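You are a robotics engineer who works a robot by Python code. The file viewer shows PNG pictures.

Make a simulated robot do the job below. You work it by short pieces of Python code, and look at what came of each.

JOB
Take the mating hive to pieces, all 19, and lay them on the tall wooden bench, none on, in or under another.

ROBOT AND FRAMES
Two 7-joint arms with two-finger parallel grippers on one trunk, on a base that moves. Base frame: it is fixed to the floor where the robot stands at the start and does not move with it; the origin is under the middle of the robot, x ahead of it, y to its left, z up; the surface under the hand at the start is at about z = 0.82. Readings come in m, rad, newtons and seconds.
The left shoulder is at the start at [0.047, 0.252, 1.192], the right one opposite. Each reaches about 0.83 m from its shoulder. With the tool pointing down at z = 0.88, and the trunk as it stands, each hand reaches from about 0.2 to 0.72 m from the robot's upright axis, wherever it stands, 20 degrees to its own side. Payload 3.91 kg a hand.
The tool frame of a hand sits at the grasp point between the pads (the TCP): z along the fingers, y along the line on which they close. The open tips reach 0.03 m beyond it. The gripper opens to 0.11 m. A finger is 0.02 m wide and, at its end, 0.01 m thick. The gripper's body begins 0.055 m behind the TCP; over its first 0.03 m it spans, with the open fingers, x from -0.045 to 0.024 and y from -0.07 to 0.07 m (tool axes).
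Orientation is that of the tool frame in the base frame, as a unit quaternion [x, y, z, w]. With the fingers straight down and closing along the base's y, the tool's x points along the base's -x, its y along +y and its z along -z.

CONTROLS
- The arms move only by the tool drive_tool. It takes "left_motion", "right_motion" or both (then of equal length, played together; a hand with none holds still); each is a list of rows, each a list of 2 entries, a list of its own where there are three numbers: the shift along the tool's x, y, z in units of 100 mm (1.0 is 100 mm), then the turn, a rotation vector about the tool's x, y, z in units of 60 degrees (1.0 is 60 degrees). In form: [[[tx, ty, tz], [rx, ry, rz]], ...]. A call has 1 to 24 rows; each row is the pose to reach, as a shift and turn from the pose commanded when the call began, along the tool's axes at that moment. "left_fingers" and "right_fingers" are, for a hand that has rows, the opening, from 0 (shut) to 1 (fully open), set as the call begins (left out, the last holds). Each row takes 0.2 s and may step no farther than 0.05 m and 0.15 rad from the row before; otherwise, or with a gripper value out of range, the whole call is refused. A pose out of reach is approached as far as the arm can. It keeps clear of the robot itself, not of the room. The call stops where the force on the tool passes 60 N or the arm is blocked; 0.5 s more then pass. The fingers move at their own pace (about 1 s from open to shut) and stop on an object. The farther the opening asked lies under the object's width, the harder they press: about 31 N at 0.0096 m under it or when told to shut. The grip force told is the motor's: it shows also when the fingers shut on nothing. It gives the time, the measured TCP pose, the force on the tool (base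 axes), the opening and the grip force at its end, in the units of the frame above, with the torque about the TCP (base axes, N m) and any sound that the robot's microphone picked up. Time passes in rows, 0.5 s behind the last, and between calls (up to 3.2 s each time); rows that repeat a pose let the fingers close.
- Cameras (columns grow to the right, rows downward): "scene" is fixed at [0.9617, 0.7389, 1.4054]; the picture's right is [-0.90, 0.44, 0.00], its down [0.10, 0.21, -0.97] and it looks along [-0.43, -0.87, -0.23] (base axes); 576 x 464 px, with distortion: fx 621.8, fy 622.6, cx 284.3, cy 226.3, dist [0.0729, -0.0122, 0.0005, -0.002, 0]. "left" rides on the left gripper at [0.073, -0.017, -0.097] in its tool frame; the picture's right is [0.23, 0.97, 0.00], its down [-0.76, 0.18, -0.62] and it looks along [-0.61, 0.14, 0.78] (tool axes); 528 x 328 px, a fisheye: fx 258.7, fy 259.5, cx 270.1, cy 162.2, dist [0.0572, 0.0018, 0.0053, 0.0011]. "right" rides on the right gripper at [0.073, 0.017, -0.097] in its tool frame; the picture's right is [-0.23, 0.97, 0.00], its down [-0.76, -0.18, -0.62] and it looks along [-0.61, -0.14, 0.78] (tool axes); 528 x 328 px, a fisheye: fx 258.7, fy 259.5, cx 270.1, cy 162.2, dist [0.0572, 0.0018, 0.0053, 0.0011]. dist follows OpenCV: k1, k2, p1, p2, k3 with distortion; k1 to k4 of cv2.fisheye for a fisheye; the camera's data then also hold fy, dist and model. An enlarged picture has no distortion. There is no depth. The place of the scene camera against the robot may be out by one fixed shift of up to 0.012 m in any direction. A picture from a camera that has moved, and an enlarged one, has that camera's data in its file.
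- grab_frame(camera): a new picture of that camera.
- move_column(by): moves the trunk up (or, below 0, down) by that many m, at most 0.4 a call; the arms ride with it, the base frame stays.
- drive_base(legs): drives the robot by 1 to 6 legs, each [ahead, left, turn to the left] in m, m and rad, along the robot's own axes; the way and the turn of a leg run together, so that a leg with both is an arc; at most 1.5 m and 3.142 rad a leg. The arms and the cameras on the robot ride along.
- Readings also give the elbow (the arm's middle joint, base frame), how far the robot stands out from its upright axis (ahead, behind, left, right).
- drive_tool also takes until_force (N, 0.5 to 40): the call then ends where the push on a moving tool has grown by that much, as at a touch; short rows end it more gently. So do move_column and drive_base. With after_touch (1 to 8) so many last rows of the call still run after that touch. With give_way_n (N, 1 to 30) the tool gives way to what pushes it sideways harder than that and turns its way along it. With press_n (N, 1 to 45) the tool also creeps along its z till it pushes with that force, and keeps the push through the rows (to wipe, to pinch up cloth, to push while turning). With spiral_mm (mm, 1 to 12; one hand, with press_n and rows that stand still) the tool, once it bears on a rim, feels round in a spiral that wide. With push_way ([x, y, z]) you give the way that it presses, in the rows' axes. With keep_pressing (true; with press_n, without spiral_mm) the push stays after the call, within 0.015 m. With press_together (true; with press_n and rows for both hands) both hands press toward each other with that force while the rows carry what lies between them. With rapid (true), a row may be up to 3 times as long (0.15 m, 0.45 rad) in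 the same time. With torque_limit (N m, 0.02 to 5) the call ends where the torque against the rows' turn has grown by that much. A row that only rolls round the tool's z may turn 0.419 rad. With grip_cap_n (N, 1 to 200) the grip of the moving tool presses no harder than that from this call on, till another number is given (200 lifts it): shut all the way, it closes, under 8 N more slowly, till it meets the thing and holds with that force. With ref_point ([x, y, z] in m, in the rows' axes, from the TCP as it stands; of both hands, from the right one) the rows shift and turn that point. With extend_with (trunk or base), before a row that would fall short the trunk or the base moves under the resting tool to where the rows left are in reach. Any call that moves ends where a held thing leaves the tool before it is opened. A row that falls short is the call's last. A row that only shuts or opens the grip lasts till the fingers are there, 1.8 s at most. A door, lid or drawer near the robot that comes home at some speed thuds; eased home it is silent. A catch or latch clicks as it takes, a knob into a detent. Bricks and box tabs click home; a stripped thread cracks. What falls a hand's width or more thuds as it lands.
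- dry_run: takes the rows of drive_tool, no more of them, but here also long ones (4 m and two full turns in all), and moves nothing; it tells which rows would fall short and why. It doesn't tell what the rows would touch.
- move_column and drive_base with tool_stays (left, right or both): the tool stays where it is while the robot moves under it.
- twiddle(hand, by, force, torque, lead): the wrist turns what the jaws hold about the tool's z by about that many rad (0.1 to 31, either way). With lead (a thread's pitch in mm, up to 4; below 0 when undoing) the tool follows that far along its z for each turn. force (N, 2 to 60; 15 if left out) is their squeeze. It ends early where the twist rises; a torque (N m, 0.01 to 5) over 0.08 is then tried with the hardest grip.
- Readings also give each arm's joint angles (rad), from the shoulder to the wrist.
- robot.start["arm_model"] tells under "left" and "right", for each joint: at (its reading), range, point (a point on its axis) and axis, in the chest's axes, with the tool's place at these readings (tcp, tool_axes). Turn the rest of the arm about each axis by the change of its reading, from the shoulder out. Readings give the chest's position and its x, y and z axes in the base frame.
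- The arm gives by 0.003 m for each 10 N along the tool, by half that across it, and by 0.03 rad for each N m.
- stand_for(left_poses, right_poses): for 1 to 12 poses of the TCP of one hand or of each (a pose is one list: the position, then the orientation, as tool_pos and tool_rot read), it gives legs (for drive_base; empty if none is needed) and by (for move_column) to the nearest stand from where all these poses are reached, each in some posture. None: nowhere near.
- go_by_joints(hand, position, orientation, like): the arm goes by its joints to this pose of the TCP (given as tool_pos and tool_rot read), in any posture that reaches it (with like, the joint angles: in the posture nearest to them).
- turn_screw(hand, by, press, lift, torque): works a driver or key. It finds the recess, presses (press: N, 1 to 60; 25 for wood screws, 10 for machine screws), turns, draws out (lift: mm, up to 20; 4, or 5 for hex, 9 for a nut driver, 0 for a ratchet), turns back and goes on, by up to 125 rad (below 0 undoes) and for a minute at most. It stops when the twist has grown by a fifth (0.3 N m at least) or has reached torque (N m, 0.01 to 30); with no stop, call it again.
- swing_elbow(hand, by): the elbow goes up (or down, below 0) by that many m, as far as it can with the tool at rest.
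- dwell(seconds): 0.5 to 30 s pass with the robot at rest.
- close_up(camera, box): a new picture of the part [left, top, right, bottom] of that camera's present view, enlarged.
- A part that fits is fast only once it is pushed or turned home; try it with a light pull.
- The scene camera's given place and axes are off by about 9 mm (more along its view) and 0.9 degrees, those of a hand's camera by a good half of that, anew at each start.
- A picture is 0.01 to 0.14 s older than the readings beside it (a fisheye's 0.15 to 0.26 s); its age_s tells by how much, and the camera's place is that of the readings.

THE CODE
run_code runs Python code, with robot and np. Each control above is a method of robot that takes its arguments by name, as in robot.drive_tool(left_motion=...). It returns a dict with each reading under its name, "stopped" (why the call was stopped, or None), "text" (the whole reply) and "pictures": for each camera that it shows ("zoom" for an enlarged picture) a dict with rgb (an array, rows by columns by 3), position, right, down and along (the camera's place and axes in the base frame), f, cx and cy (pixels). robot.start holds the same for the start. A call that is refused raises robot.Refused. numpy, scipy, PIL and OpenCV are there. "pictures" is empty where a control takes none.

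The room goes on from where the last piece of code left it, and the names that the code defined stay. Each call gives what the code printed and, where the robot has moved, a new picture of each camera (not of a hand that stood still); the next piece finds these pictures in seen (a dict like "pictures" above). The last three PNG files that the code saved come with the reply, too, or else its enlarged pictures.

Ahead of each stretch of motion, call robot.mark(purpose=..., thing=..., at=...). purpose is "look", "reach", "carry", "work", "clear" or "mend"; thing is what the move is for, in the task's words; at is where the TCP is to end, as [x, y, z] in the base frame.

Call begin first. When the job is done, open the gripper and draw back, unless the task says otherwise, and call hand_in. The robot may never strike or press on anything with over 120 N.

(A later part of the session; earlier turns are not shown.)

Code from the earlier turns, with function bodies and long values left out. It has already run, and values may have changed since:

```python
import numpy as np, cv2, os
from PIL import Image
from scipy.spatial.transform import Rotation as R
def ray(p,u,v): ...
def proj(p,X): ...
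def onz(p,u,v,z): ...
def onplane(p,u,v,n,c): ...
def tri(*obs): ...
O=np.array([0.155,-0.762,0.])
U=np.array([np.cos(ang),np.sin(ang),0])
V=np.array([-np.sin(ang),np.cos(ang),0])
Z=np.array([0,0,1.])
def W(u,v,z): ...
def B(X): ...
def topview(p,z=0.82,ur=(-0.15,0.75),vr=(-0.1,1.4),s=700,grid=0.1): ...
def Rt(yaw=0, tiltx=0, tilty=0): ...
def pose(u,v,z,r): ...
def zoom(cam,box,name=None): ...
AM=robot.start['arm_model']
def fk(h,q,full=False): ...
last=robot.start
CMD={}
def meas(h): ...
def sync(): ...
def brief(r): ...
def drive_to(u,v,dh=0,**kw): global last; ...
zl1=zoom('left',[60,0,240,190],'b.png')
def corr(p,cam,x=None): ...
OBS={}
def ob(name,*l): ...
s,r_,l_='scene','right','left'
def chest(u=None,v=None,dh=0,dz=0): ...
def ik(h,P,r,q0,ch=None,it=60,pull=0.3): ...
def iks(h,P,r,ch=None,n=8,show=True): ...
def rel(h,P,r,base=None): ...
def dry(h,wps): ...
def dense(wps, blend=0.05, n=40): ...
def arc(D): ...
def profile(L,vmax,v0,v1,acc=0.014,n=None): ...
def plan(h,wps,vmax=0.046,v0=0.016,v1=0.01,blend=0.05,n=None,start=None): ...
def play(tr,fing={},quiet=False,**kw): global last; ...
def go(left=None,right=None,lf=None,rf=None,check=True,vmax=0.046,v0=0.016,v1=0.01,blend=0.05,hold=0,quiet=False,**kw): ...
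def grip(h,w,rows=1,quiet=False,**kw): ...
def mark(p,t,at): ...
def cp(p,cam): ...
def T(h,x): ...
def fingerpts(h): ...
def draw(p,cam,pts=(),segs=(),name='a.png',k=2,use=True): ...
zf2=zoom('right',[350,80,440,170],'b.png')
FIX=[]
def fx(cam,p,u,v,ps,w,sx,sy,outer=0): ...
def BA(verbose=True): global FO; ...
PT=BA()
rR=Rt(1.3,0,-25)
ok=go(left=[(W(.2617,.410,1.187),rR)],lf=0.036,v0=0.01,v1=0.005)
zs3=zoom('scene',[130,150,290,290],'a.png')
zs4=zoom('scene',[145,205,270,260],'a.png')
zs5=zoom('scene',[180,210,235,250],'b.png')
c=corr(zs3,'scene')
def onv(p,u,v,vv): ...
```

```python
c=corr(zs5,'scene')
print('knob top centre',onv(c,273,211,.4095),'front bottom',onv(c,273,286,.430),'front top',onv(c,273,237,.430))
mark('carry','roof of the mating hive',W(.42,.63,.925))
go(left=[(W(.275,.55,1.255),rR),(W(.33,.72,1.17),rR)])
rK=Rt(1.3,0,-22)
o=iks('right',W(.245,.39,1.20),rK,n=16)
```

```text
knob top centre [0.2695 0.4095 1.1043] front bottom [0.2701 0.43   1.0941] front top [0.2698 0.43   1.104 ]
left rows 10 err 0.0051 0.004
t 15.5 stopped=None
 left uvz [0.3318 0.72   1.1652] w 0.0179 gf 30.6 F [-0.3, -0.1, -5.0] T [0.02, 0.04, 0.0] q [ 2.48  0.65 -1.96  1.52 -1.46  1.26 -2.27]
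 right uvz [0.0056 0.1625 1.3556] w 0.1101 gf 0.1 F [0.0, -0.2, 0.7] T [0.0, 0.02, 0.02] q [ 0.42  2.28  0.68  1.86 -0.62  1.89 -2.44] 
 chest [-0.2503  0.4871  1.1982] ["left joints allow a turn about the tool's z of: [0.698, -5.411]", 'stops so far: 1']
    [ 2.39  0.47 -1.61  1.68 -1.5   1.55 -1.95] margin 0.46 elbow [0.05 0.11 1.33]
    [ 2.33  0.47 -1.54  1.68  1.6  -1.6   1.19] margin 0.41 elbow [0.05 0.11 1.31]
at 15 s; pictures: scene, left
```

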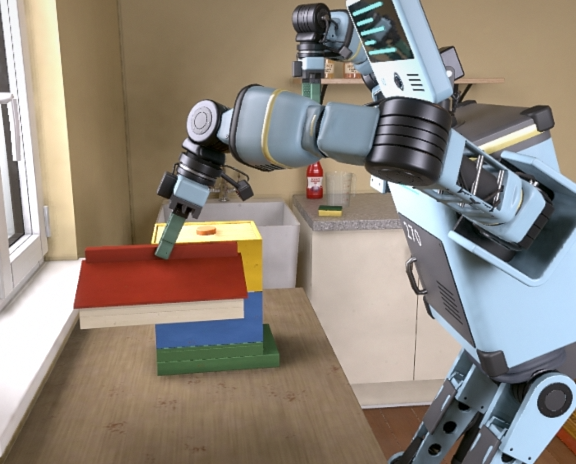

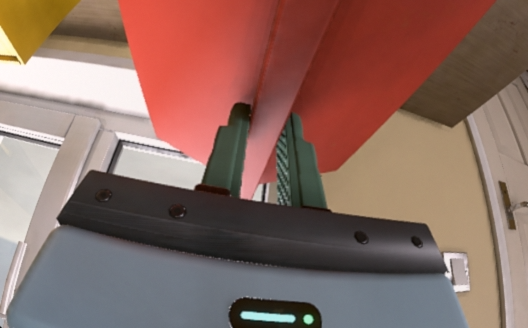

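```python
def goj(h,P,r,like):
    global last
    last=robot.go_by_joints(hand=h,position=list(map(float,P)),orientation=list(map(float,r.as_quat())),like=list(map(float,like)))
    Pm,rm=meas(h);print('err',Pm-P,(rm.inv()*r).magnitude())
    CMD[h]=(np.array(P),r) if (not last['stopped'] and np.linalg.norm(Pm-P)<0.005) else (Pm,rm);brief(last)
mark('reach','inner cover of the mating hive',W(.26,.4095,1.128))
try: goj('right',W(.24,.395,1.195),rK,[2.2,0.47,-1.4,1.68,1.55,-1.65,1.1])
except robot.Refused as e: print('refused',e)
```

```text
refused it found no way there; nothing moved
at 15 s; pictures: scene
```

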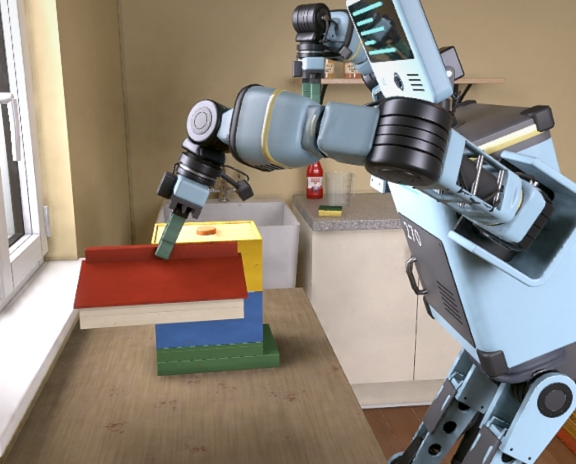

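```python
def jpath(h,q0,q1,n=21):
    C,CA=chest();X=np.array([C+CA@fk(h,np.array(q0)+(np.array(q1)-q0)*t)[0] for t in np.linspace(0,1,n)])
    a,b=X[0],X[-1];d=b-a;t=np.clip((X-a)@d/max(d@d,1e-9),0,1)
    return np.linalg.norm(X-a-t[:,None]*d,axis=1).max(),X[:,2].min()-min(a[2],b[2]),X
def family(h,P,r,n=60,ch=None):
    rs=np.random.RandomState(1);rg=np.array(AM[h]['range']);out=[]
    for i in range(n):
        q,e,m,el=ik(h,P,r,rg[:,0]+(0.1+0.8*rs.rand(7))*(rg[:,1]-rg[:,0]),ch,it=35,pull=0.02)
        if e<0.002 and m>0.05 and not any(np.abs(q-o[0]).max()<0.15 for o in out):out.append((q,e,m,el))
    return out
q0=np.array(last['right_joint angles'])
for q,e,m,el in sorted(family('right',W(.24,.395,1.195),rK),key=lambda o:(np.sign(o[0][5]),o[3][2])):
    d,sk,X=jpath('right',q0,q);print(np.round(q,2),'m %.2f'%m,np.round(B(el),2),'dev %.2f sink %.2f'%(d,sk))
print(dry('right',[(W(.24,.395,1.195),rK)]))
```

```text
[ 2.08  0.41 -1.21  1.7   1.39 -1.85  1.2 ] m 0.16 [0.08 0.13 1.25] dev 0.32 sink 0.00
[ 2.22  0.45 -1.4   1.7   1.51 -1.7   1.22] m 0.31 [0.06 0.12 1.29] dev 0.30 sink 0.00
[ 2.4   0.46 -1.64  1.7   1.65 -1.53  1.21] m 0.48 [0.05 0.11 1.33] dev 0.29 sink 0.00
[ 2.07  0.41 -1.2   1.7  -1.77  1.86 -1.95] m 0.15 [0.08 0.13 1.24] dev 0.23 sink -0.04
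[ 2.23  0.45 -1.41  1.7  -1.63  1.7  -1.93] m 0.31 [0.06 0.12 1.29] dev 0.21 sink -0.03
right hand would fall short: row 1 (row 1: joint 2 at its end (1 is at the shoulder); short by 0.061 m and 0.07 rad; another posture of the arm reaches the last pose; with extend_with the robot looks for a place from which the rows are in reach)
at 15 s; pictures: scene
```

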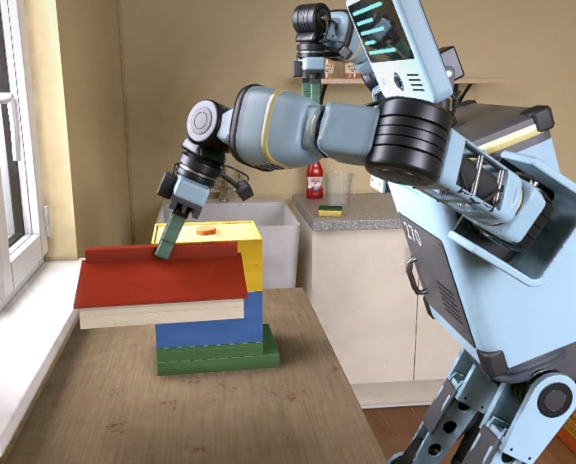

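```python
FL=R.from_euler('z',180,degrees=True)
rK=Rt(1.3,0,-22)*FL
q0=np.array(last['right_joint angles'])
for tgt in [(.24,.395,1.195),(.24,.38,1.19),(.22,.36,1.21)]:
    q,e,m,el=ik('right',W(*tgt),rK,[2.35,0.47,-1.6,1.68,-1.5,1.55,1.2]);d,sk,X=jpath('right',q0,q);print(np.round(q,2),e,d,sk);print(np.round(B(X[::4]),2))
mark('reach','inner cover of the mating hive',W(.26,.4095,1.128))
try: goj('right',W(.24,.395,1.195),rK,[2.35,0.47,-1.6,1.68,-1.5,1.55,1.2])
except robot.Refused as e: print('refused',e)
```

```text
[ 2.38  0.46 -1.61  1.7  -1.51  1.55  1.22] 3.925927546882125e-16 0.20124731635246967 -0.01836674744475797
[[0.01 0.16 1.35]
 [0.02 0.05 1.3 ]
 [0.09 0.04 1.22]
 [0.17 0.14 1.18]
 [0.22 0.29 1.18]
 [0.24 0.39 1.19]]
[ 2.37  0.5  -1.61  1.73 -1.52  1.54  1.2 ] 4.431618877101694e-16 0.1997550898353561 -0.017008456115022996
[[0.01 0.16 1.35]
 [0.02 0.05 1.3 ]
 [0.08 0.04 1.22]
 [0.17 0.13 1.18]
 [0.22 0.27 1.18]
 [0.24 0.38 1.19]]
[ 2.41  0.57 -1.58  1.8  -1.48  1.58  1.2 ] 2.113683866459622e-16 0.18909693313019624 -0.02084244462057616
[[0.01 0.16 1.35]
 [0.02 0.05 1.31]
 [0.07 0.04 1.23]
 [0.15 0.13 1.19]
 [0.2  0.26 1.19]
 [0.22 0.36 1.21]]
refused it found no way there; nothing moved
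at 15 s; pictures: scene
```

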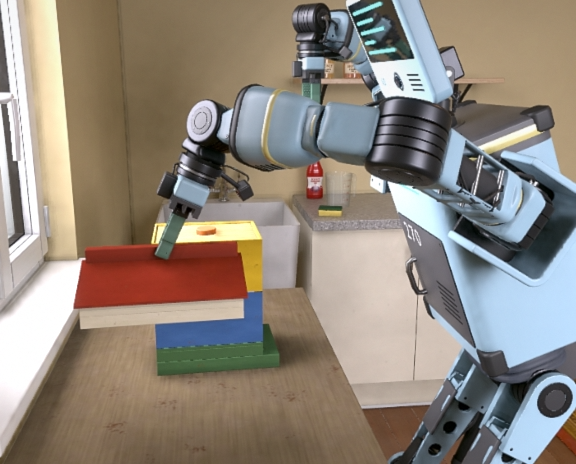

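```python
for tgt in [(.20,.32,1.23),(.16,.26,1.26),(.12,.2,1.3)]:
    q,e,m,el=ik('right',W(*tgt),rK,[2.35,0.47,-1.6,1.68,-1.5,1.55,1.2]);d,sk,X=jpath('right',q0,q);print(np.round(q,2),e,d,sk)
    try:
        goj('right',W(*tgt),rK,q);break
    except robot.Refused as e: print('refused',e)
```

```text
[ 2.45  0.69 -1.55  1.87 -1.44  1.64  1.16] 4.080211654901963e-16 0.1780376949649938 -0.026520129664677983
refused it found no way there; nothing moved
[ 2.51  0.87 -1.47  1.97 -1.36  1.74  1.1 ] 3.932308288972277e-16 0.16238440388385741 -0.034358100213119025
err [-0.0005  0.0011  0.0006] 0.004177921177603691
t 20.7 stopped=None
 left uvz [0.3315 0.72   1.1654] w 0.0179 gf 31.1 F [0.2, -0.9, -5.7] T [0.01, 0.08, 0.0] q [ 2.5   0.65 -1.97  1.52 -1.45  1.26 -2.27]
 right uvz [0.1592 0.2609 1.2606] w 0.1101 gf 0.1 F [0.8, -0.5, 0.3] T [0.03, -0.03, 0.0] q [ 2.46  0.86 -1.41  1.97 -1.38  1.77  1.11] 
 chest [-0.2498  0.4862  1.1978] ['stops so far: 1']
at 21 s; pictures: scene, right
```

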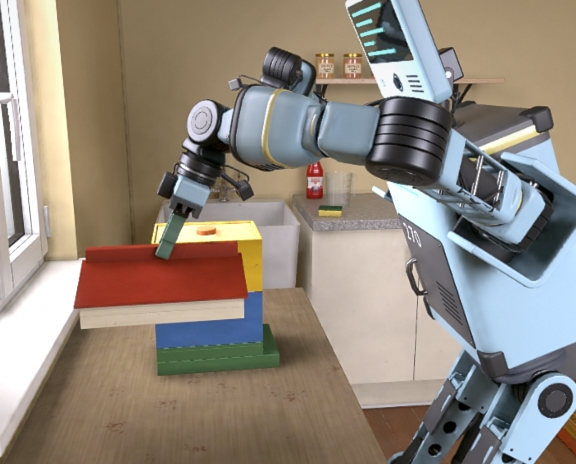

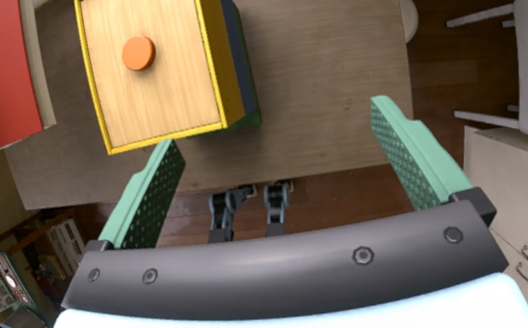

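```python
S3=dict(seen)
zr3=zoom('right',[65,-5+5,275,165]);draw(zr3,'right',[PT[k] for k in ('blueTFR','blueBFR')]+[W(.2697,.4095,1.1042),W(.1598,.4917,1.0985),W(.1633,.3223,1.0985),W(.3797,.327,1.0985),W(.3761,.4965,1.0985)],name='a.png')
Image.fromarray(topview(cp(S3['right'],'right'),ur=(-0.3,0.65),vr=(-0.2,1.3))).save('b.png')
```

```text
at 21 s; pictures: a.png, b.png
```

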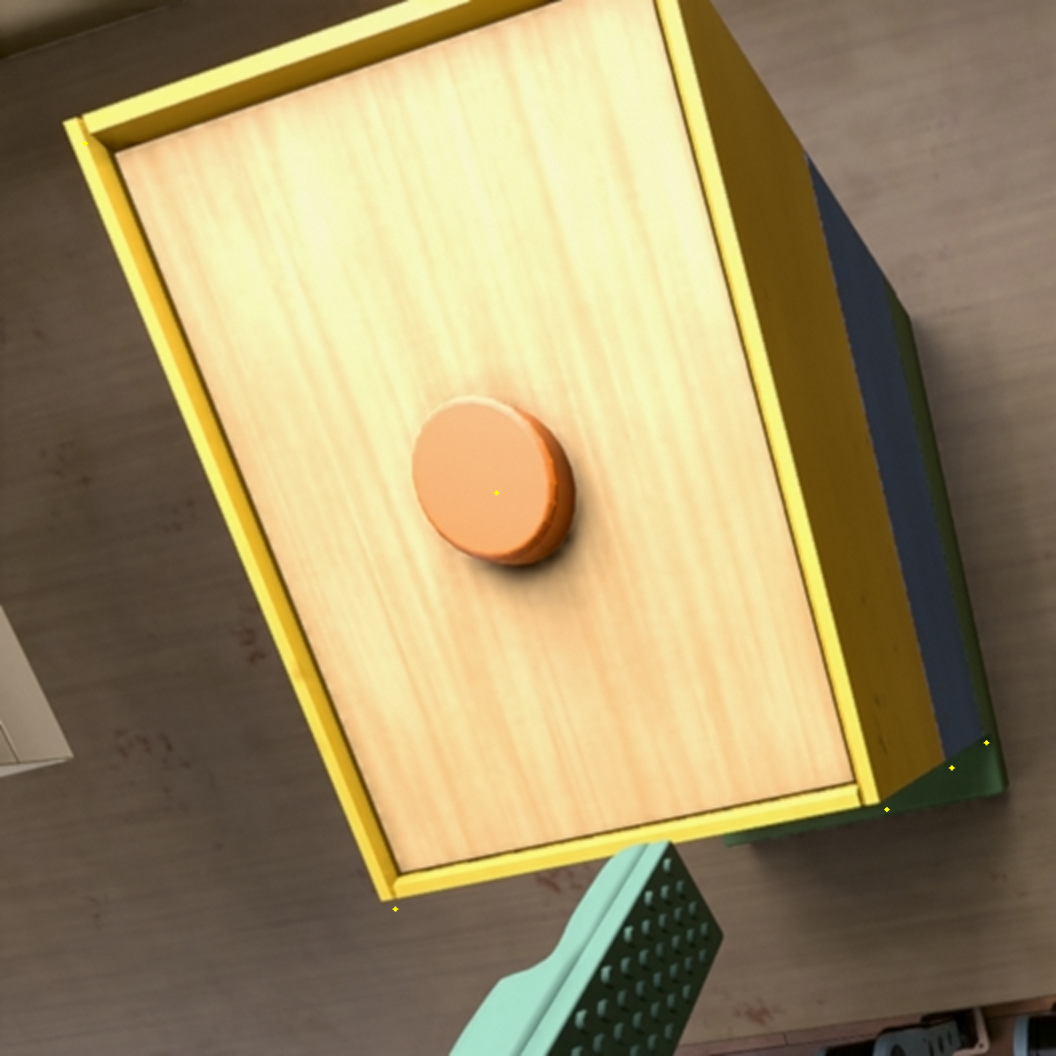

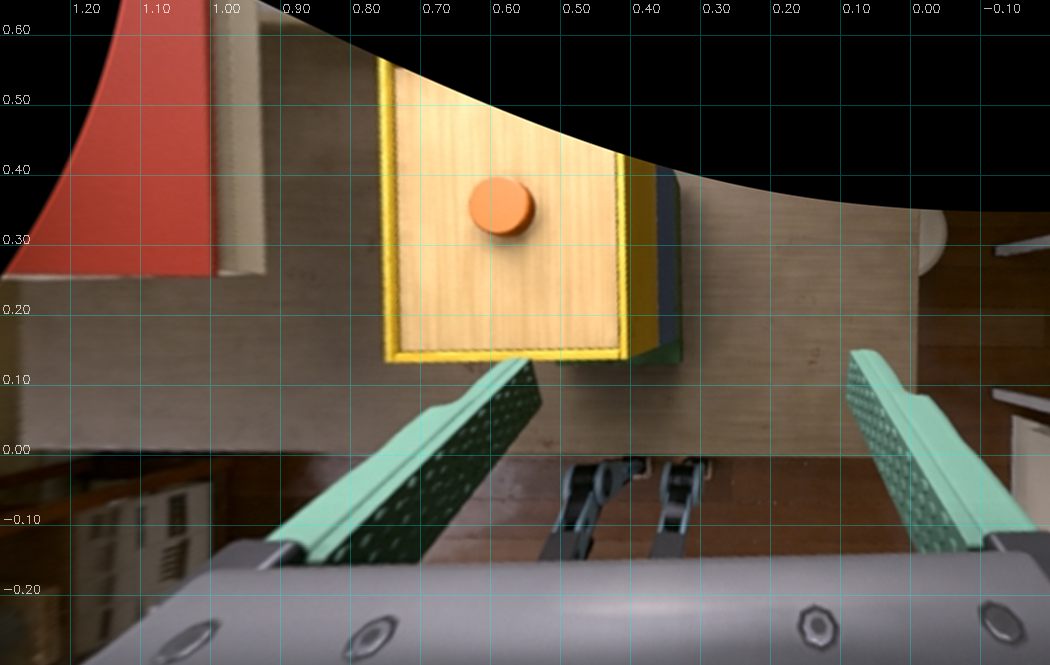

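```python
h2=lambda x,y:((x+0.5)/2-0.5,(y+0.5)/2-0.5)
ob('yFL',(r_,zr3,*h2(383,901)),(s,zs4,539,260));ob('yFR',(r_,zr3,*h2(879,802)),(s,zs4,497,175));ob('yBL',(r_,zr3,*h2(63,124)),(s,zs4,29,279))
ob('knob',(r_,zr3,*h2(484,477)),(s,zs5,273,211))
ob('blueTFR',(r_,zr3,*h2(946,758)));ob('blueBFR',(r_,zr3,*h2(983,735)))
ob('blueTBR',(r_,zr3,*h2(805,152)),(r_,zf2,107,520))
del OBS['blueTBR']
ob('benchFR',(r_,S3['right'],411,159)); OBS['benchFR'].pop()
FIX[:]=[f for f in FIX if f[1] is not zl1]
PT=BA()
```

```text
scene [ 0.0014 -0.0044 -0.0151 -0.0016  0.0046  0.0025]
left [ 0.0062  0.0008 -0.0069 -0.0028 -0.0066 -0.0014]
right [ 0.0003 -0.0032  0.004   0.0066 -0.0052 -0.0024]
FO [-0.0002  0.001   0.0002] [0.2, 0.3, 0.1, 0.9, 0.9, 0.4, 0.5, 2.9, 1.4, 2.9]
roofFL [0.1465 0.5095 1.1176] [2.  1.6 1.7 2.  1.2 1.1]
roofFR [0.151  0.3055 1.1179] [0.1 0.1]
roofBL [0.393  0.514  1.1176] [0.7 1.1 0.5 2.4]
roofBR [0.3996 0.309  1.1176] [1.2 0.6 0.3 0.5]
blueTFL [0.1622 0.4923 0.9876] [0.1 2.7 1.8 0.4 0.3 1.3]
blueTFR [0.1657 0.3229 0.9864] [0.2 0.5 1.7 1.7 1.7 1. ]
blueBFL [0.1623 0.4917 0.8764] [0.8 2.4 1.4 0.2 0.9 2.6]
blueBFR [0.1665 0.3245 0.8734] [1.4 2.3 1.1 4.4 0.5 0.4]
floorFL [0.1278 0.4901 0.8189] [0.2 3.1 1.8 0.9 1.7 0.8]
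ridgeFL [0.1542 0.416  1.1731] [0.5 3.1 0.9 0.3 0.3 1. ]
ridgeFR [0.1551 0.3999 1.174 ] [1.7 1.2 1.3 1.6]
ridgeBL [0.3867 0.4211 1.1734] [0.6 0.6 0.7]
blueTBL [0.3765 0.4969 0.9887] [0.5 0.7]
blueBBL [0.3774 0.4995 0.879 ] [0.2 0.3]
benchFR [-0.0089 -0.0127  0.8129] [0.4 0.4 1.  0.1]
benchFL [-0.0017  1.2606  0.82  ] [0.3 0.3 0.5 0.6]
benchBR [ 0.6    -0.0229  0.8122] [0.7 2.6 1.4 1.7]
yFL [0.162  0.4939 1.0983] [0.2 0.4]
yFR [0.165  0.324  1.0975] [0. 0.]
yBL [0.3783 0.4979 1.0994] [0.2 0.6]
knob [0.2725 0.4104 1.1046] [0.4 1.3]
at 21 s; pictures: none, as the robot has not moved
```

```python
mark('reach','inner cover of the mating hive',W(.2643,.4105,1.1265))
ok=go(right=[(W(.258,.405,1.20),rK),(W(.2643,.4105,1.14),rK)],rf=0.066)
zr4=zoom('right',[170,40,370,220]);draw(zr4,'right',[PT['knob']]+fingerpts('right'),name='a.png')
```

```text
right rows 8 err 0.0013 0.004
t 22.7 stopped=None
 left uvz [0.3317 0.72   1.1653] w 0.0179 gf 31.0 F [-0.4, 0.3, -4.2] T [-0.01, 0.06, 0.0] q [ 2.48  0.64 -1.98  1.52 -1.46  1.25 -2.27]
 right uvz [0.2643 0.4103 1.1413] w 0.0664 gf 0.2 F [-0.2, 0.4, -0.1] T [0.01, 0.03, -0.01] q [ 2.23  0.41 -1.59  1.66 -1.65  1.51  1.22] 
 chest [-0.2506  0.4876  1.2012] ["right joints allow a turn about the tool's z of: [1.745, -4.189]", 'stops so far: 1']
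at 23 s; pictures: scene, right, a.png
```

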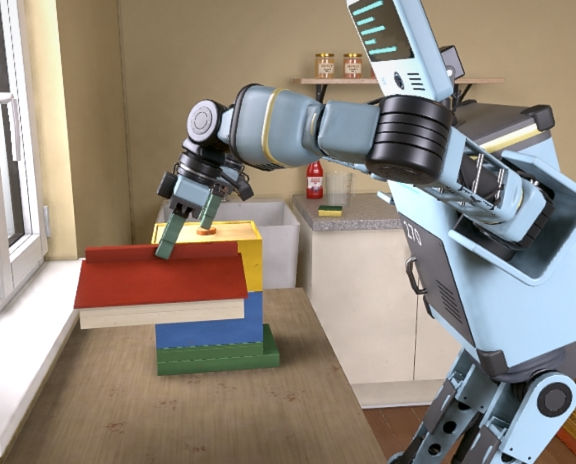

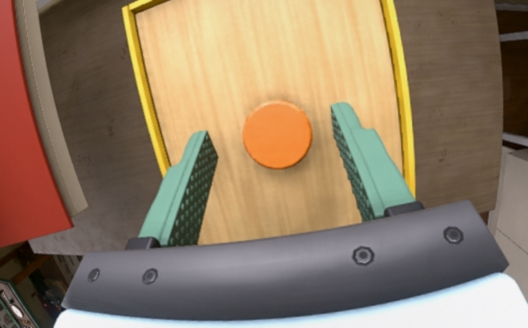

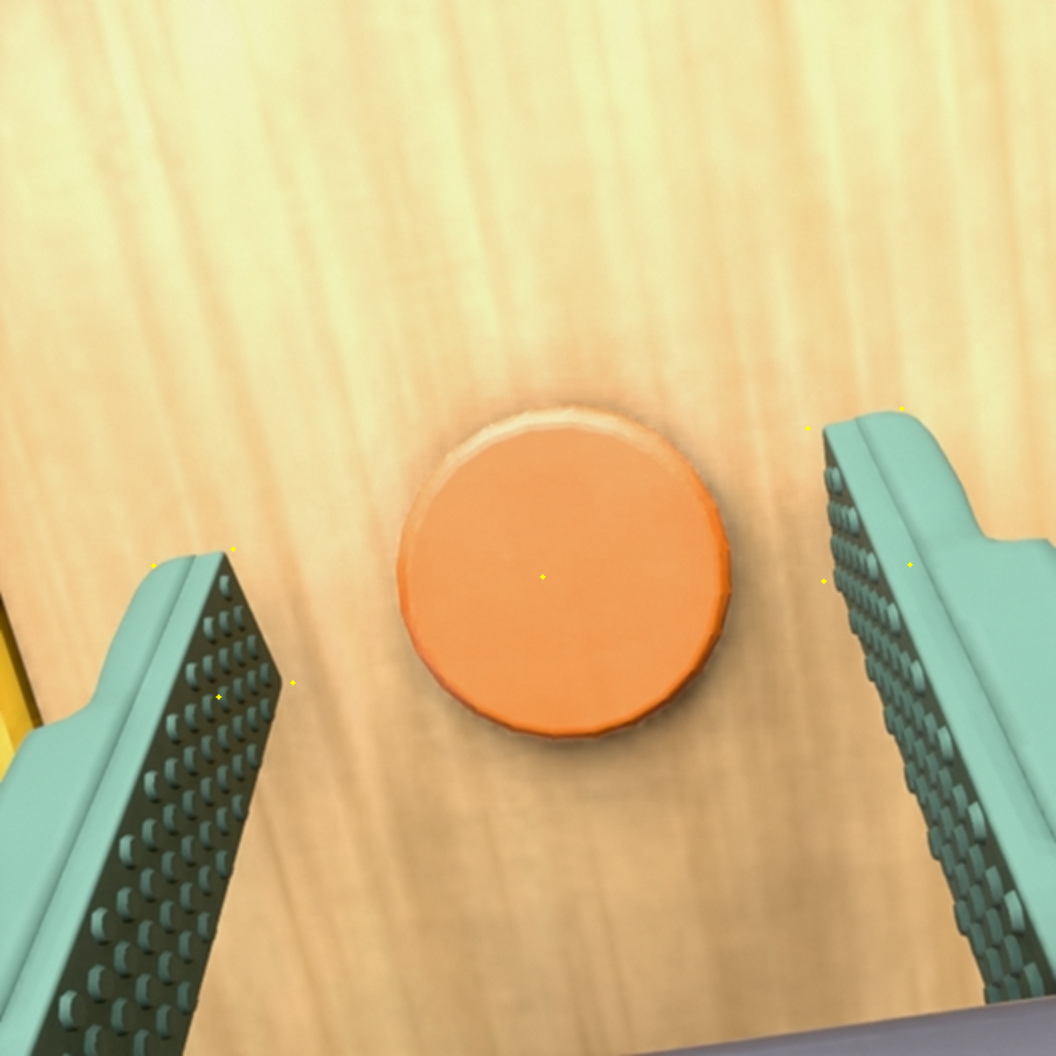

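```python
K=B(onz(cp(zr4,'right'),*h2(564,573),1.104));print(K)
ok=go(right=[(W(K[0]-0.0072,K[1],1.1245),rK)],rf=0.056,vmax=0.005,v0=0.005,v1=0.003,until_force=4)
print(last['text'])
```

```text
[0.2724 0.4077 1.104 ]
right rows 4 err 0.0034 0.004
t 23.9 stopped=None
 left uvz [0.3309 0.7209 1.1657] w 0.0179 gf 30.8 F [0.2, 0.4, -5.2] T [0.0, 0.06, 0.0] q [ 2.48  0.64 -1.98  1.52 -1.46  1.25 -2.27]
 right uvz [0.2656 0.409  1.1276] w 0.0565 gf 0.1 F [0.1, 0.8, 1.5] T [0.04, 0.01, 0.02] q [ 2.2   0.42 -1.61  1.68 -1.68  1.49  1.23] 
 chest [-0.2511  0.4876  1.2012] ["right joints allow a turn about the tool's z of: [1.745, -4.189]", 'stops so far: 1']
time_s: 23.9
left_tool_pos: [0.7004, -0.186, 1.1657]
left_tool_rot: [0.147, 0.965, -0.034, 0.213]
left_ft_force: [0.2, 0.4, -5.2]
left_ft_torque: [0.0, 0.06, 0.0]
left_width: 0.0179
left_finger_force: 30.8
left_joint angles: [2.485, 0.644, -1.979, 1.522, -1.456, 1.251, -2.272]
left_elbow: [0.4669, 0.1019, 1.3323]
right_tool_pos: [0.5381, -0.4603, 1.1276]
right_tool_rot: [0.97, -0.148, 0.19, 0.029]
right_ft_force: [0.1, 0.8, 1.5]
right_ft_torque: [0.04, 0.01, 0.02]
right_width: 0.0565
right_finger_force: 0.1
right_joint angles: [2.204, 0.424, -1.606, 1.677, -1.676, 1.492, 1.234]
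right_elbow: [0.2613, -0.666, 1.2755]
right joints allow a turn about the tool's z of: [1.745, -4.189]
trunk travel left (down, up): [-0.45, 0.064]
robot x, y, heading: [0.0455, -0.2096, -0.33]
stands out: [0.632, 0.28, 0.509, 0.423]
chest position: [0.0742, -0.2195, 1.2012]
chest axes: [[0.8862, -0.3044, -0.3492], [0.3248, 0.9458, -0.0002], [0.3304, -0.1133, 0.937]]
stops so far: 1
at 24 s; pictures: scene, right
```

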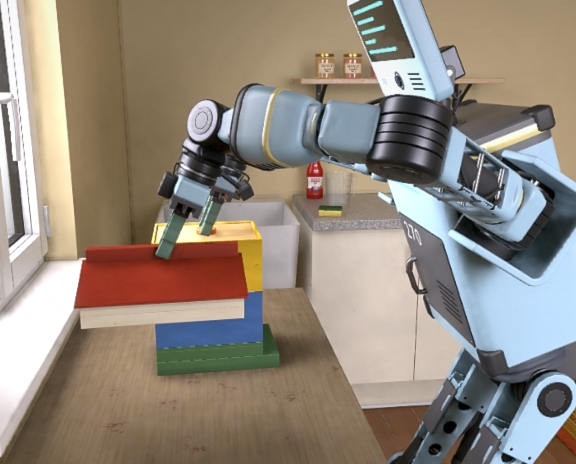

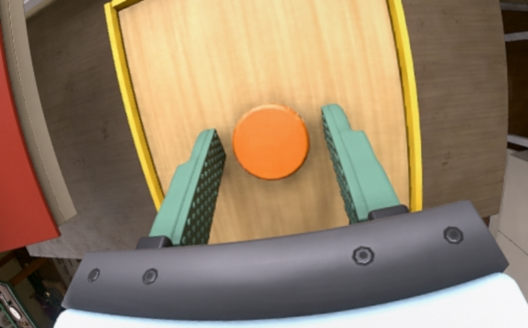

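```python
grip('right',0)
mark('carry','inner cover of the mating hive',W(.42,.09,.86))
P=B(CMD['right'][0])
go(right=[(W(P[0],P[1],1.165),rK)],vmax=0.015,v0=0.005,v1=0.01,hold=1)
zs6=zoom('scene',[145,180,275,260],'a.png')
```

```text
right rows 1 err 0.0034 0.005
t 24.9 stopped=None
 left uvz [0.3312 0.721  1.1653] w 0.0179 gf 31.3 F [-0.3, 0.7, -6.0] T [-0.01, 0.06, -0.01] q [ 2.48  0.64 -1.98  1.52 -1.46  1.25 -2.27]
 right uvz [0.2657 0.4089 1.1276] w 0.0404 gf 31.1 F [-0.4, 1.5, 3.0] T [0.02, -0.02, -0.03] q [ 2.2   0.43 -1.61  1.68 -1.68  1.49  1.23] 
 chest [-0.2509  0.4877  1.2012] ["right joints allow a turn about the tool's z of: [1.745, -4.189]", 'stops so far: 1']
right rows 5 err 0.0007 0.004
t 26.1 stopped=None
 left uvz [0.3314 0.7209 1.1654] w 0.0179 gf 31.1 F [-0.5, 0.6, -4.9] T [0.02, 0.05, 0.01] q [ 2.48  0.64 -1.98  1.52 -1.46  1.25 -2.27]
 right uvz [0.2657 0.4075 1.1647] w 0.0404 gf 30.7 F [0.1, -0.5, -0.3] T [0.0, 0.0, -0.03] q [ 2.26  0.41 -1.56  1.62 -1.62  1.55  1.19] 
 chest [-0.2508  0.4875  1.2012] ["right joints allow a turn about the tool's z of: [1.745, -4.189]", 'stops so far: 1']
at 26 s; pictures: scene, right, a.png
```

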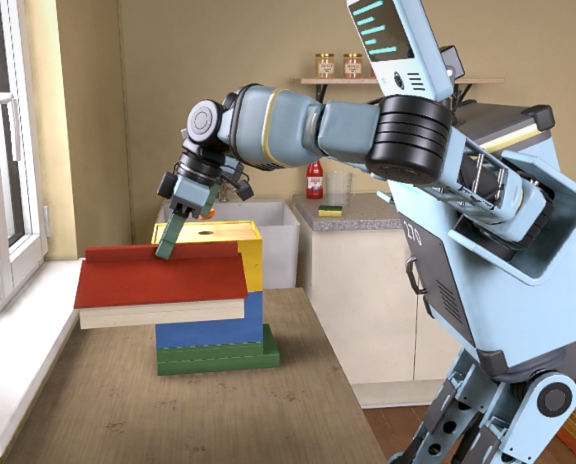

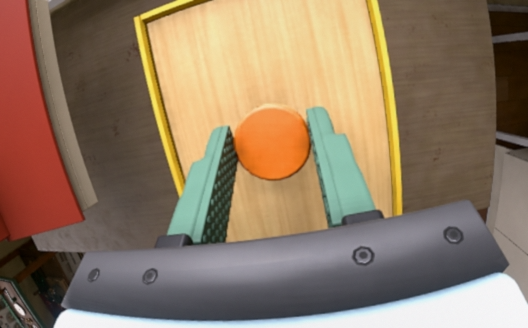

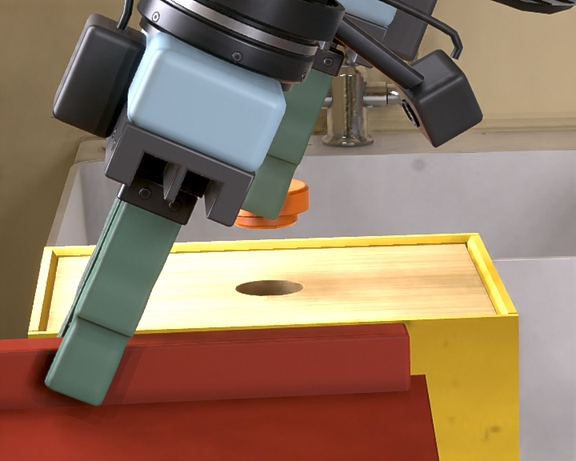

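```python
rP=Rt(70,0,-22)*FL
def tcp_for(center,r,off): return np.array(center)-r.apply(off)
offP=CMD['right'][1].inv().apply(W(.2724,.4075,1.126)-meas('right')[0]);print(offP)
Pp=tcp_for(W(.042,.345,.82),rP,offP);print(B(Pp))
rR2=Rt(0,0,-25)
offR=rR.inv().apply(W(.2725,.4115,1.0825)-W(.2617,.4122,1.1871));Pr=tcp_for(W(.148,1.128,.82),rR2,offR);print(B(Pr))
wl=[(Pr+W(.04,-.12,.13)-O,rR2),(Pr+.02*Z,rR2)]
wl=[(Pr+0.02*U-0.06*V+0.12*Z,rR2),(Pr+.018*Z,rR2)]
wr=[(W(.20,.37,1.18),Rt(20,0,-22)*FL),(W(.05,.30,1.13),Rt(55,0,-22)*FL),(Pp+.1*Z,rP),(Pp+.018*Z,rP)]
print(dry('left',wl+[(Pr,rR2)]));print(dry('right',wr+[(Pp,rP)]))
```

```text
[-0.0083  0.0002  0.0384]
[0.0395 0.3388 0.8587]
[0.1372 1.1289 0.9246]
left hand would fall short: row 1, 2, 3 (row 1: joint 7 at its end (1 is at the shoulder); short by 0.006 m and 0.0 rad; another posture of the arm reaches the last pose; with extend_with the robot looks for a place from which the rows are in reach)
right hand would fall short: row 3, 4 (row 3: joint 4 at its end (1 is at the shoulder); short by 0.132 m and 0.209 rad; another posture of the arm reaches the last pose; with extend_with the robot looks for a place from which the rows are in reach)
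at 26 s; pictures: scene
```

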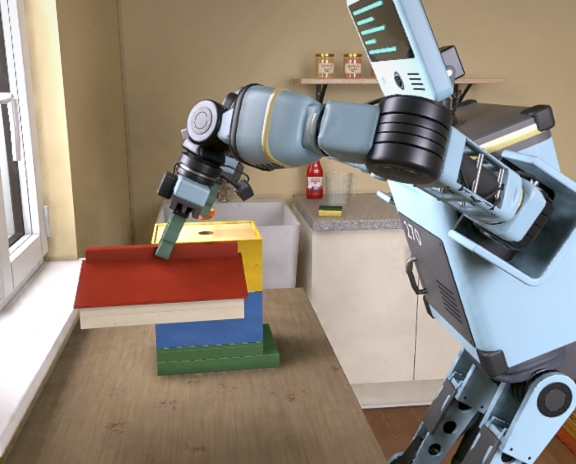

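```python
def short(t): return 'OK' if 'every row' in t else t.split('would fall short: ')[1][:130]
for yaw in (3,6,10,90):
    r=Rt(yaw,0,-25);Pr=tcp_for(W(.148 if yaw<45 else .125,1.128 if yaw<45 else 1.11,.82),r,offR)
    print('roof',yaw,short(dry('left',[(Pr+0.02*U-0.06*V+0.12*Z,r),(Pr,r)])))
for (u,v) in [(.045,.345),(.075,.345),(.045,.03),(.045,.2)]:
  for yaw in (-40,0,30,60,90,120):
    r=Rt(yaw,0,-22)*FL;Pp=tcp_for(W(u,v,.82),r,offP)
    print('plug',u,v,yaw,short(dry('right',[(W(.22,.22,1.17),Rt(yaw/3,0,-22)*FL),(W(.15,.2,1.0),Rt(yaw/1.5,0,-22)*FL),(Pp+.05*Z,r),(Pp,r)])))
```

```text
roof 3 row 2 (row 2: joint 7 at its end (1 is at the shoulder); short by 0.068 m and 0.017 rad; another posture of the arm reaches the la
roof 6 row 2 (row 2: joint 7 at its end (1 is at the shoulder); short by 0.033 m and 0.0 rad; another posture of the arm reaches the last
roof 10 OK
roof 90 OK
plug 0.045 0.345 -40 OK
plug 0.045 0.345 0 row 3 (row 3: joint 4 at its end (1 is at the shoulder); short by 0.052 m and 0.0 rad; another posture of the arm reaches the last
plug 0.045 0.345 30 row 3 (row 3: joint 4 at its end (1 is at the shoulder); short by 0.051 m and 0.052 rad; another posture of the arm reaches the la
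plug 0.045 0.345 60 OK
plug 0.045 0.345 90 OK
plug 0.045 0.345 120 OK
plug 0.075 0.345 -40 OK
plug 0.075 0.345 0 OK
plug 0.075 0.345 30 OK
plug 0.075 0.345 60 OK
plug 0.075 0.345 90 OK
plug 0.075 0.345 120 OK
plug 0.045 0.03 -40 OK
plug 0.045 0.03 0 OK
plug 0.045 0.03 30 OK
plug 0.045 0.03 60 OK
plug 0.045 0.03 90 OK
plug 0.045 0.03 120 OK
plug 0.045 0.2 -40 row 3 (row 3: joint 4 at its end (1 is at the shoulder); short by 0.025 m and 0.035 rad; another posture of the arm reaches the la
plug 0.045 0.2 0 row 3, 4 (row 3: joint 4 at its end (1 is at the shoulder); short by 0.053 m and 0.0 rad; another posture of the arm reaches the l
plug 0.045 0.2 30 row 3 (row 3: joint 4 at its end (1 is at the shoulder); short by 0.019 m and 0.017 rad; another posture of the arm reaches the la
plug 0.045 0.2 60 OK
plug 0.045 0.2 90 OK
plug 0.045 0.2 120 OK
at 26 s; pictures: scene
```

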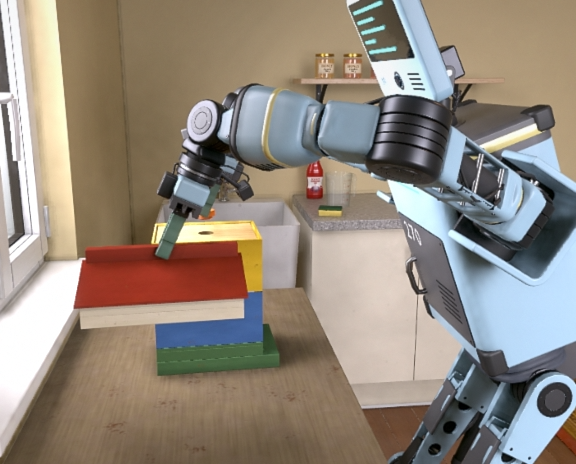

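```python
rR2=Rt(91.3,0,-25);Pr=tcp_for(W(.125,1.11,.82),rR2,offR)
rP=Rt(0,0,-22)*FL;Pp=tcp_for(W(.05,.04,.82),rP,offP)
mark('carry','roof and plug of the mating hive',Pr)
wl=[(W(.22,.97,1.08),Rt(65,0,-25)),(Pr+.07*Z,rR2),(Pr+.018*Z,rR2)]
wr=[(W(.235,.24,1.17),rP),(Pp+.09*Z+0.01*U+0.01*V,rP),(Pp+.018*Z,rP)]
ok=go(left=wl,right=wr,blend=0.07)
Image.fromarray(topview(cp(robot.grab_frame(camera='right')['pictures']['right'],'right'),ur=(-0.1,0.35),vr=(-0.1,0.5),s=1200)).save('a.png')
```

```text
left rows 16 err 0.0048 0.007
right rows 16 err 0.0013 0.002
t 29.8 stopped=None
 left uvz [0.124  1.0999 0.9379] w 0.0179 gf 31.3 F [-0.1, -0.7, -5.9] T [-0.09, -0.02, -0.03] q [ 2.3   1.46 -2.2   1.73 -1.99  1.44 -1.21]
 right uvz [0.0444 0.041  0.8768] w 0.0404 gf 31.5 F [0.5, -0.6, -0.1] T [-0.03, 0.01, 0.02] q [ 1.79  1.76 -1.96  2.31 -2.22  0.87  0.77] 
 chest [-0.2504  0.4876  1.197 ] ["left joints allow a turn about the tool's z of: [1.745, -4.189]", "right joints allow a turn about the tool's z of: [2.269, -3.84]", 'stops so far: 1']
at 30 s; pictures: scene, right, left, a.png
```

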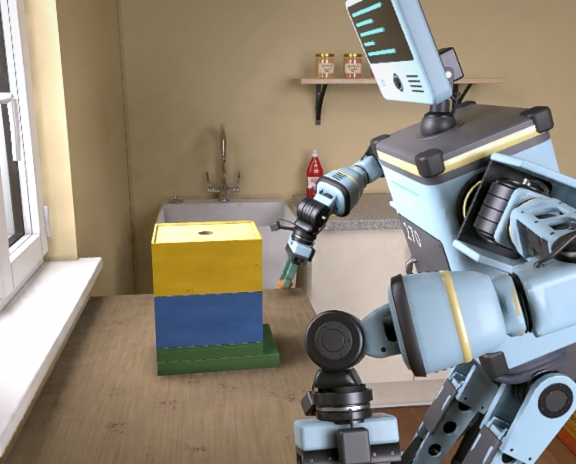

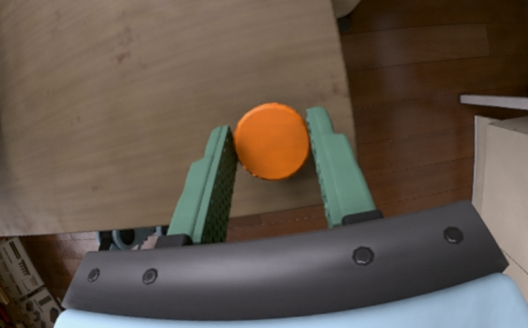

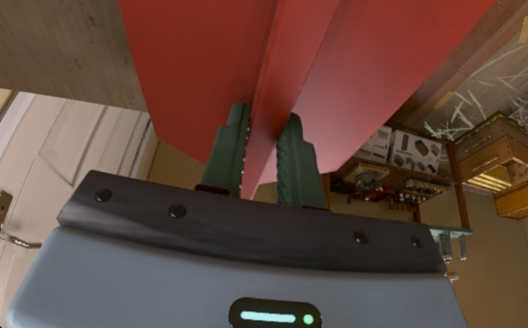

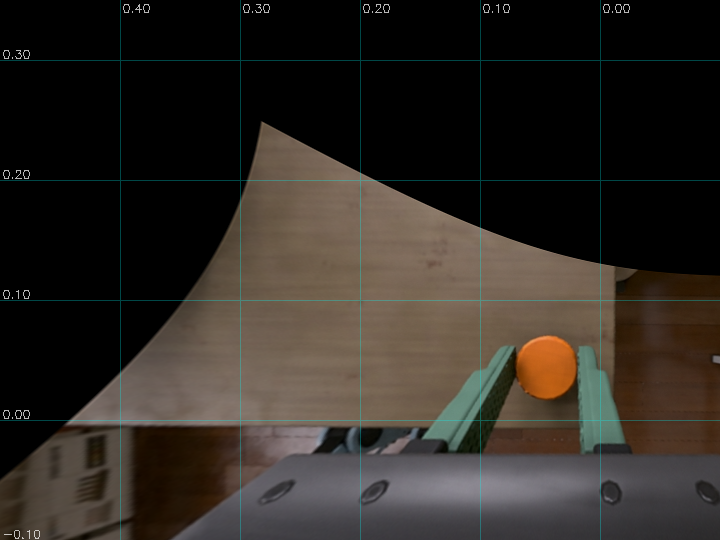

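```python
c=cp(seen['left'],'left');print('left end',B(onz(c,10,90,.82)),B(onz(c,140,109,.82)),'front',B(onz(c,440,62,.82)))
def touch(h,dz=0.03,F=3.0,step=0.005,quiet=False):
    global last
    P,r=CMD[h];n=int(np.ceil(dz/step))
    last=robot.drive_tool(**{h+'_motion':[rel(h,P-Z*dz*(i+1)/n,r) for i in range(n)]},until_force=F)
    Pm,rm=meas(h)
    CMD[h]=(Pm,rm) if last['stopped'] else (P-Z*dz,r)
    if not quiet: brief(last)
    return bool(last['stopped'])
touch('left',0.03,4)
mark('carry','plug of the mating hive',Pp)
touch('right',0.03,3)
```

```text
left end [0.4887 1.2594 0.82  ] [0.2612 1.2555 0.82  ] front [-0.0238  1.0824  0.82  ]
t 31.2 stopped=stopped in row 5 (left hand): the force on the tool changed by as much as was asked; the commanded pose now lies on the row's line, as far along as the tool got
 left uvz [0.1244 1.1004 0.9249] w 0.0179 gf 31.1 F [-0.3, 0.5, -3.4] T [-0.03, -0.11, 0.0] q [ 2.26  1.45 -2.21  1.72 -2.    1.4  -1.18]
 right uvz [0.0442 0.0408 0.8769] w 0.0404 gf 31.0 F [0.2, 0.0, -0.2] T [0.03, 0.0, -0.03] q [ 1.79  1.76 -1.96  2.31 -2.22  0.87  0.77] 
 chest [-0.2507  0.4872  1.197 ] ["left joints allow a turn about the tool's z of: [1.745, -4.189]", 'stops so far: 1', "stopped in row 5 (left hand): the force on the tool changed by as much as was asked; the commanded pose now lies on the row's line, as far along as the tool got"]
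t 32.9 stopped=stopped in row 6 (right hand): the force on the tool changed by as much as was asked; the commanded pose now lies on the row's line, as far along as the tool got
 left uvz [0.124  1.1005 0.9252] w 0.0179 gf 31.0 F [1.5, -0.5, -4.4] T [0.0, -0.13, -0.01] q [ 2.26  1.45 -2.21  1.72 -2.01  1.4  -1.18]
 right uvz [0.0442 0.041  0.8576] w 0.0404 gf 31.0 F [-0.7, -1.5, -0.1] T [0.03, 0.03, 0.02] q [ 1.76  1.73 -2.    2.28 -2.28  0.82  0.82] 
 chest [-0.2506  0.4874  1.197 ] ["right joints allow a turn about the tool's z of: [2.269, -3.84]", 'stops so far: 1', "stopped in row 6 (right hand): the force on the tool changed by as much as was asked; the commanded pose now lies on the row's line, as far along as the tool got"]
at 33 s; pictures: scene, right, left
```

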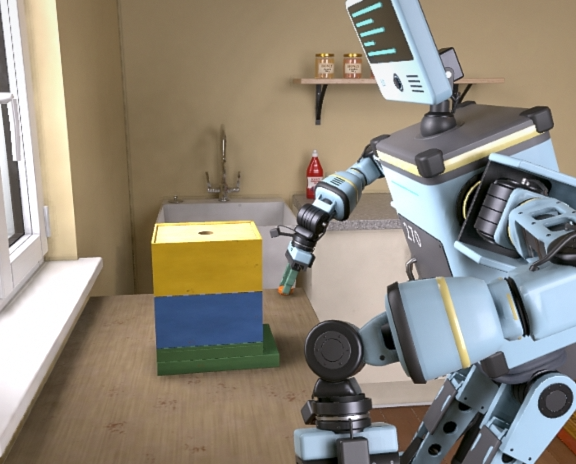

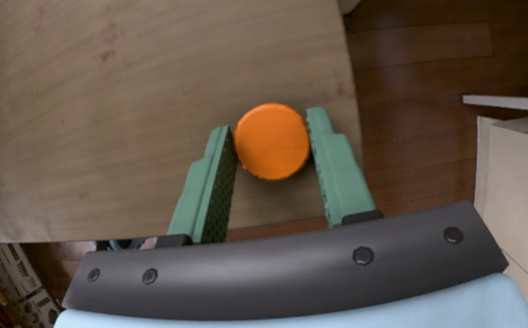

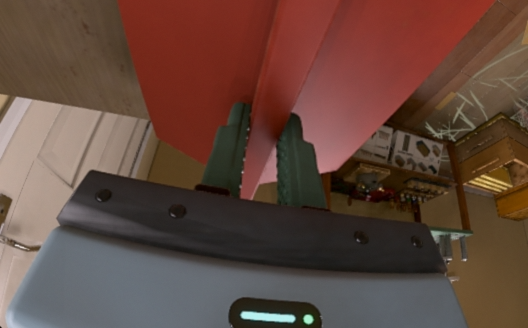

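```python
mark('clear','roof and plug of the mating hive',CMD['right'][0]+0.07*Z)
tr={}
for h in ('left','right'):
    P,r=CMD[h];tr[h]=[(P+Z*d,r) for d in (0,0,0.008,0.03,0.065)]
play(tr,{'left':0.04,'right':0.06})
zc=robot.grab_frame(camera='right')['pictures']['right'];Image.fromarray(zc['rgb']).save('a.png')
rH=Rt(1.3,0,0)*FL;rF=Rt(1.3,0,-25)*FL
wl=[(W(.17,1.0,1.08),Rt(-65,0,0)*FL),(W(.23,.70,1.19),rF)]
wr=[(W(.13,.12,1.13),Rt(0,0,-12)*FL),(W(.24,.34,1.19),rH),(W(.2724,.408,1.15),rH)]
mark('reach','inner cover of the mating hive',W(.2724,.408,1.12))
go(left=wl,right=wr,rf=0.0,lf=0.036,blend=0.07)
```

```text
left rows 5 err 0.0039 0.002
right rows 5 err 0.0013 0.002
t 34.7 stopped=None
 left uvz [0.1207 1.0998 0.9908] w 0.0397 gf 0.0 F [0.9, -0.7, -0.9] T [0.01, -0.02, 0.02] q [ 2.35  1.5  -2.09  1.77 -1.98  1.59 -1.27]
 right uvz [0.0434 0.0415 0.9234] w 0.0594 gf 0.0 F [0.2, -0.2, 0.3] T [-0.01, 0.03, -0.01] q [ 1.81  1.82 -1.81  2.38 -2.06  0.99  0.68] 
 chest [-0.2504  0.4871  1.197 ] ["left joints allow a turn about the tool's z of: [1.745, -4.189]", "right joints allow a turn about the tool's z of: [2.443, -3.665]", 'stops so far: 1']
left rows 16 err 0.0040 0.003
right rows 16 err 0.0015 0.004
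t 38.2 stopped=None
 left uvz [0.2289 0.6961 1.1902] w 0.0358 gf 0.0 F [0.4, -0.2, -0.4] T [-0.01, -0.02, 0.04] q [ 2.53  0.79 -1.78  1.91 -1.5   1.45  1.13]
 right uvz [0.2727 0.4075 1.1486] w 0.0000 gf 16.4 F [0.7, 0.0, 0.6] T [-0.03, 0.01, 0.04] q [ 2.21  0.28 -1.55  1.25 -1.35  1.74  0.97] 
 chest [-0.2504  0.4873  1.1967] ["left joints allow a turn about the tool's z of: [4.014, -1.92]", "right joints allow a turn about the tool's z of: [2.094, -3.84]", 'stops so far: 1']
at 38 s; pictures: scene, right, left, a.png
```

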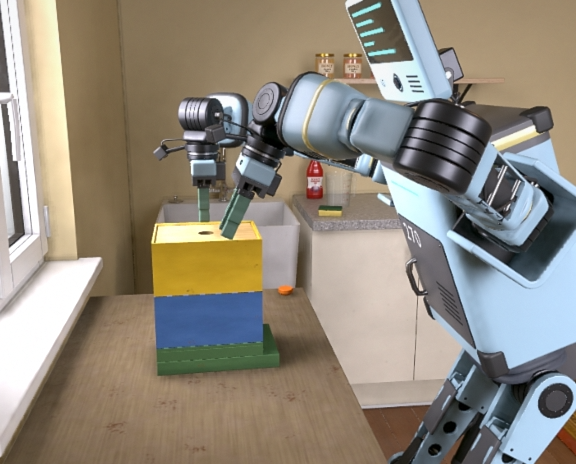

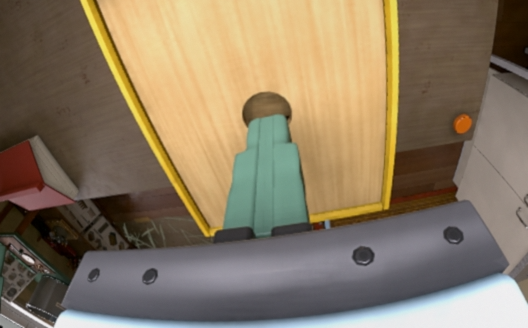

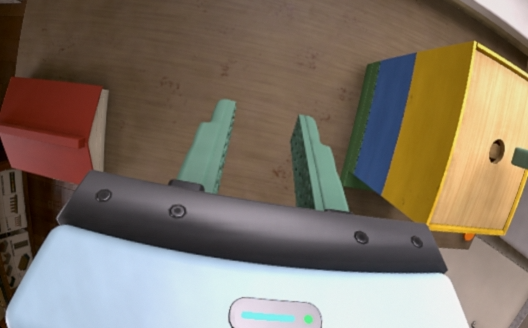

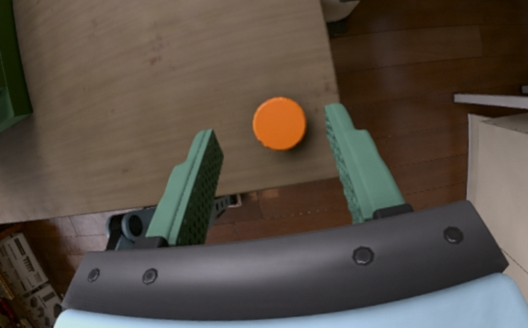

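```python
S4=dict(seen);POSE4={h:meas(h) for h in ('left','right')};W4={h:last[h+'_width'] for h in ('left','right')}
zh=zoom('right',[227,80,307,160]);zhl=zoom('left',[468,122,528,182]);zhs=zoom('scene',[180,200,230,245])
def circ(u,v,zz,rad,n=24): return [W(u+rad*np.cos(a),v+rad*np.sin(a),zz) for a in np.linspace(0,2*np.pi,n,endpoint=False)]
ci=circ(.2724,.408,1.095,.016)
draw(zh,'right',ci+fingerpts('right'),name='a.png');draw(zhl,'left',ci+fingerpts('right'),name='b.png');draw(zhs,'scene',ci+fingerpts('right'),name='c.png')
```

```text
at 38 s; pictures: a.png, b.png, c.png
```

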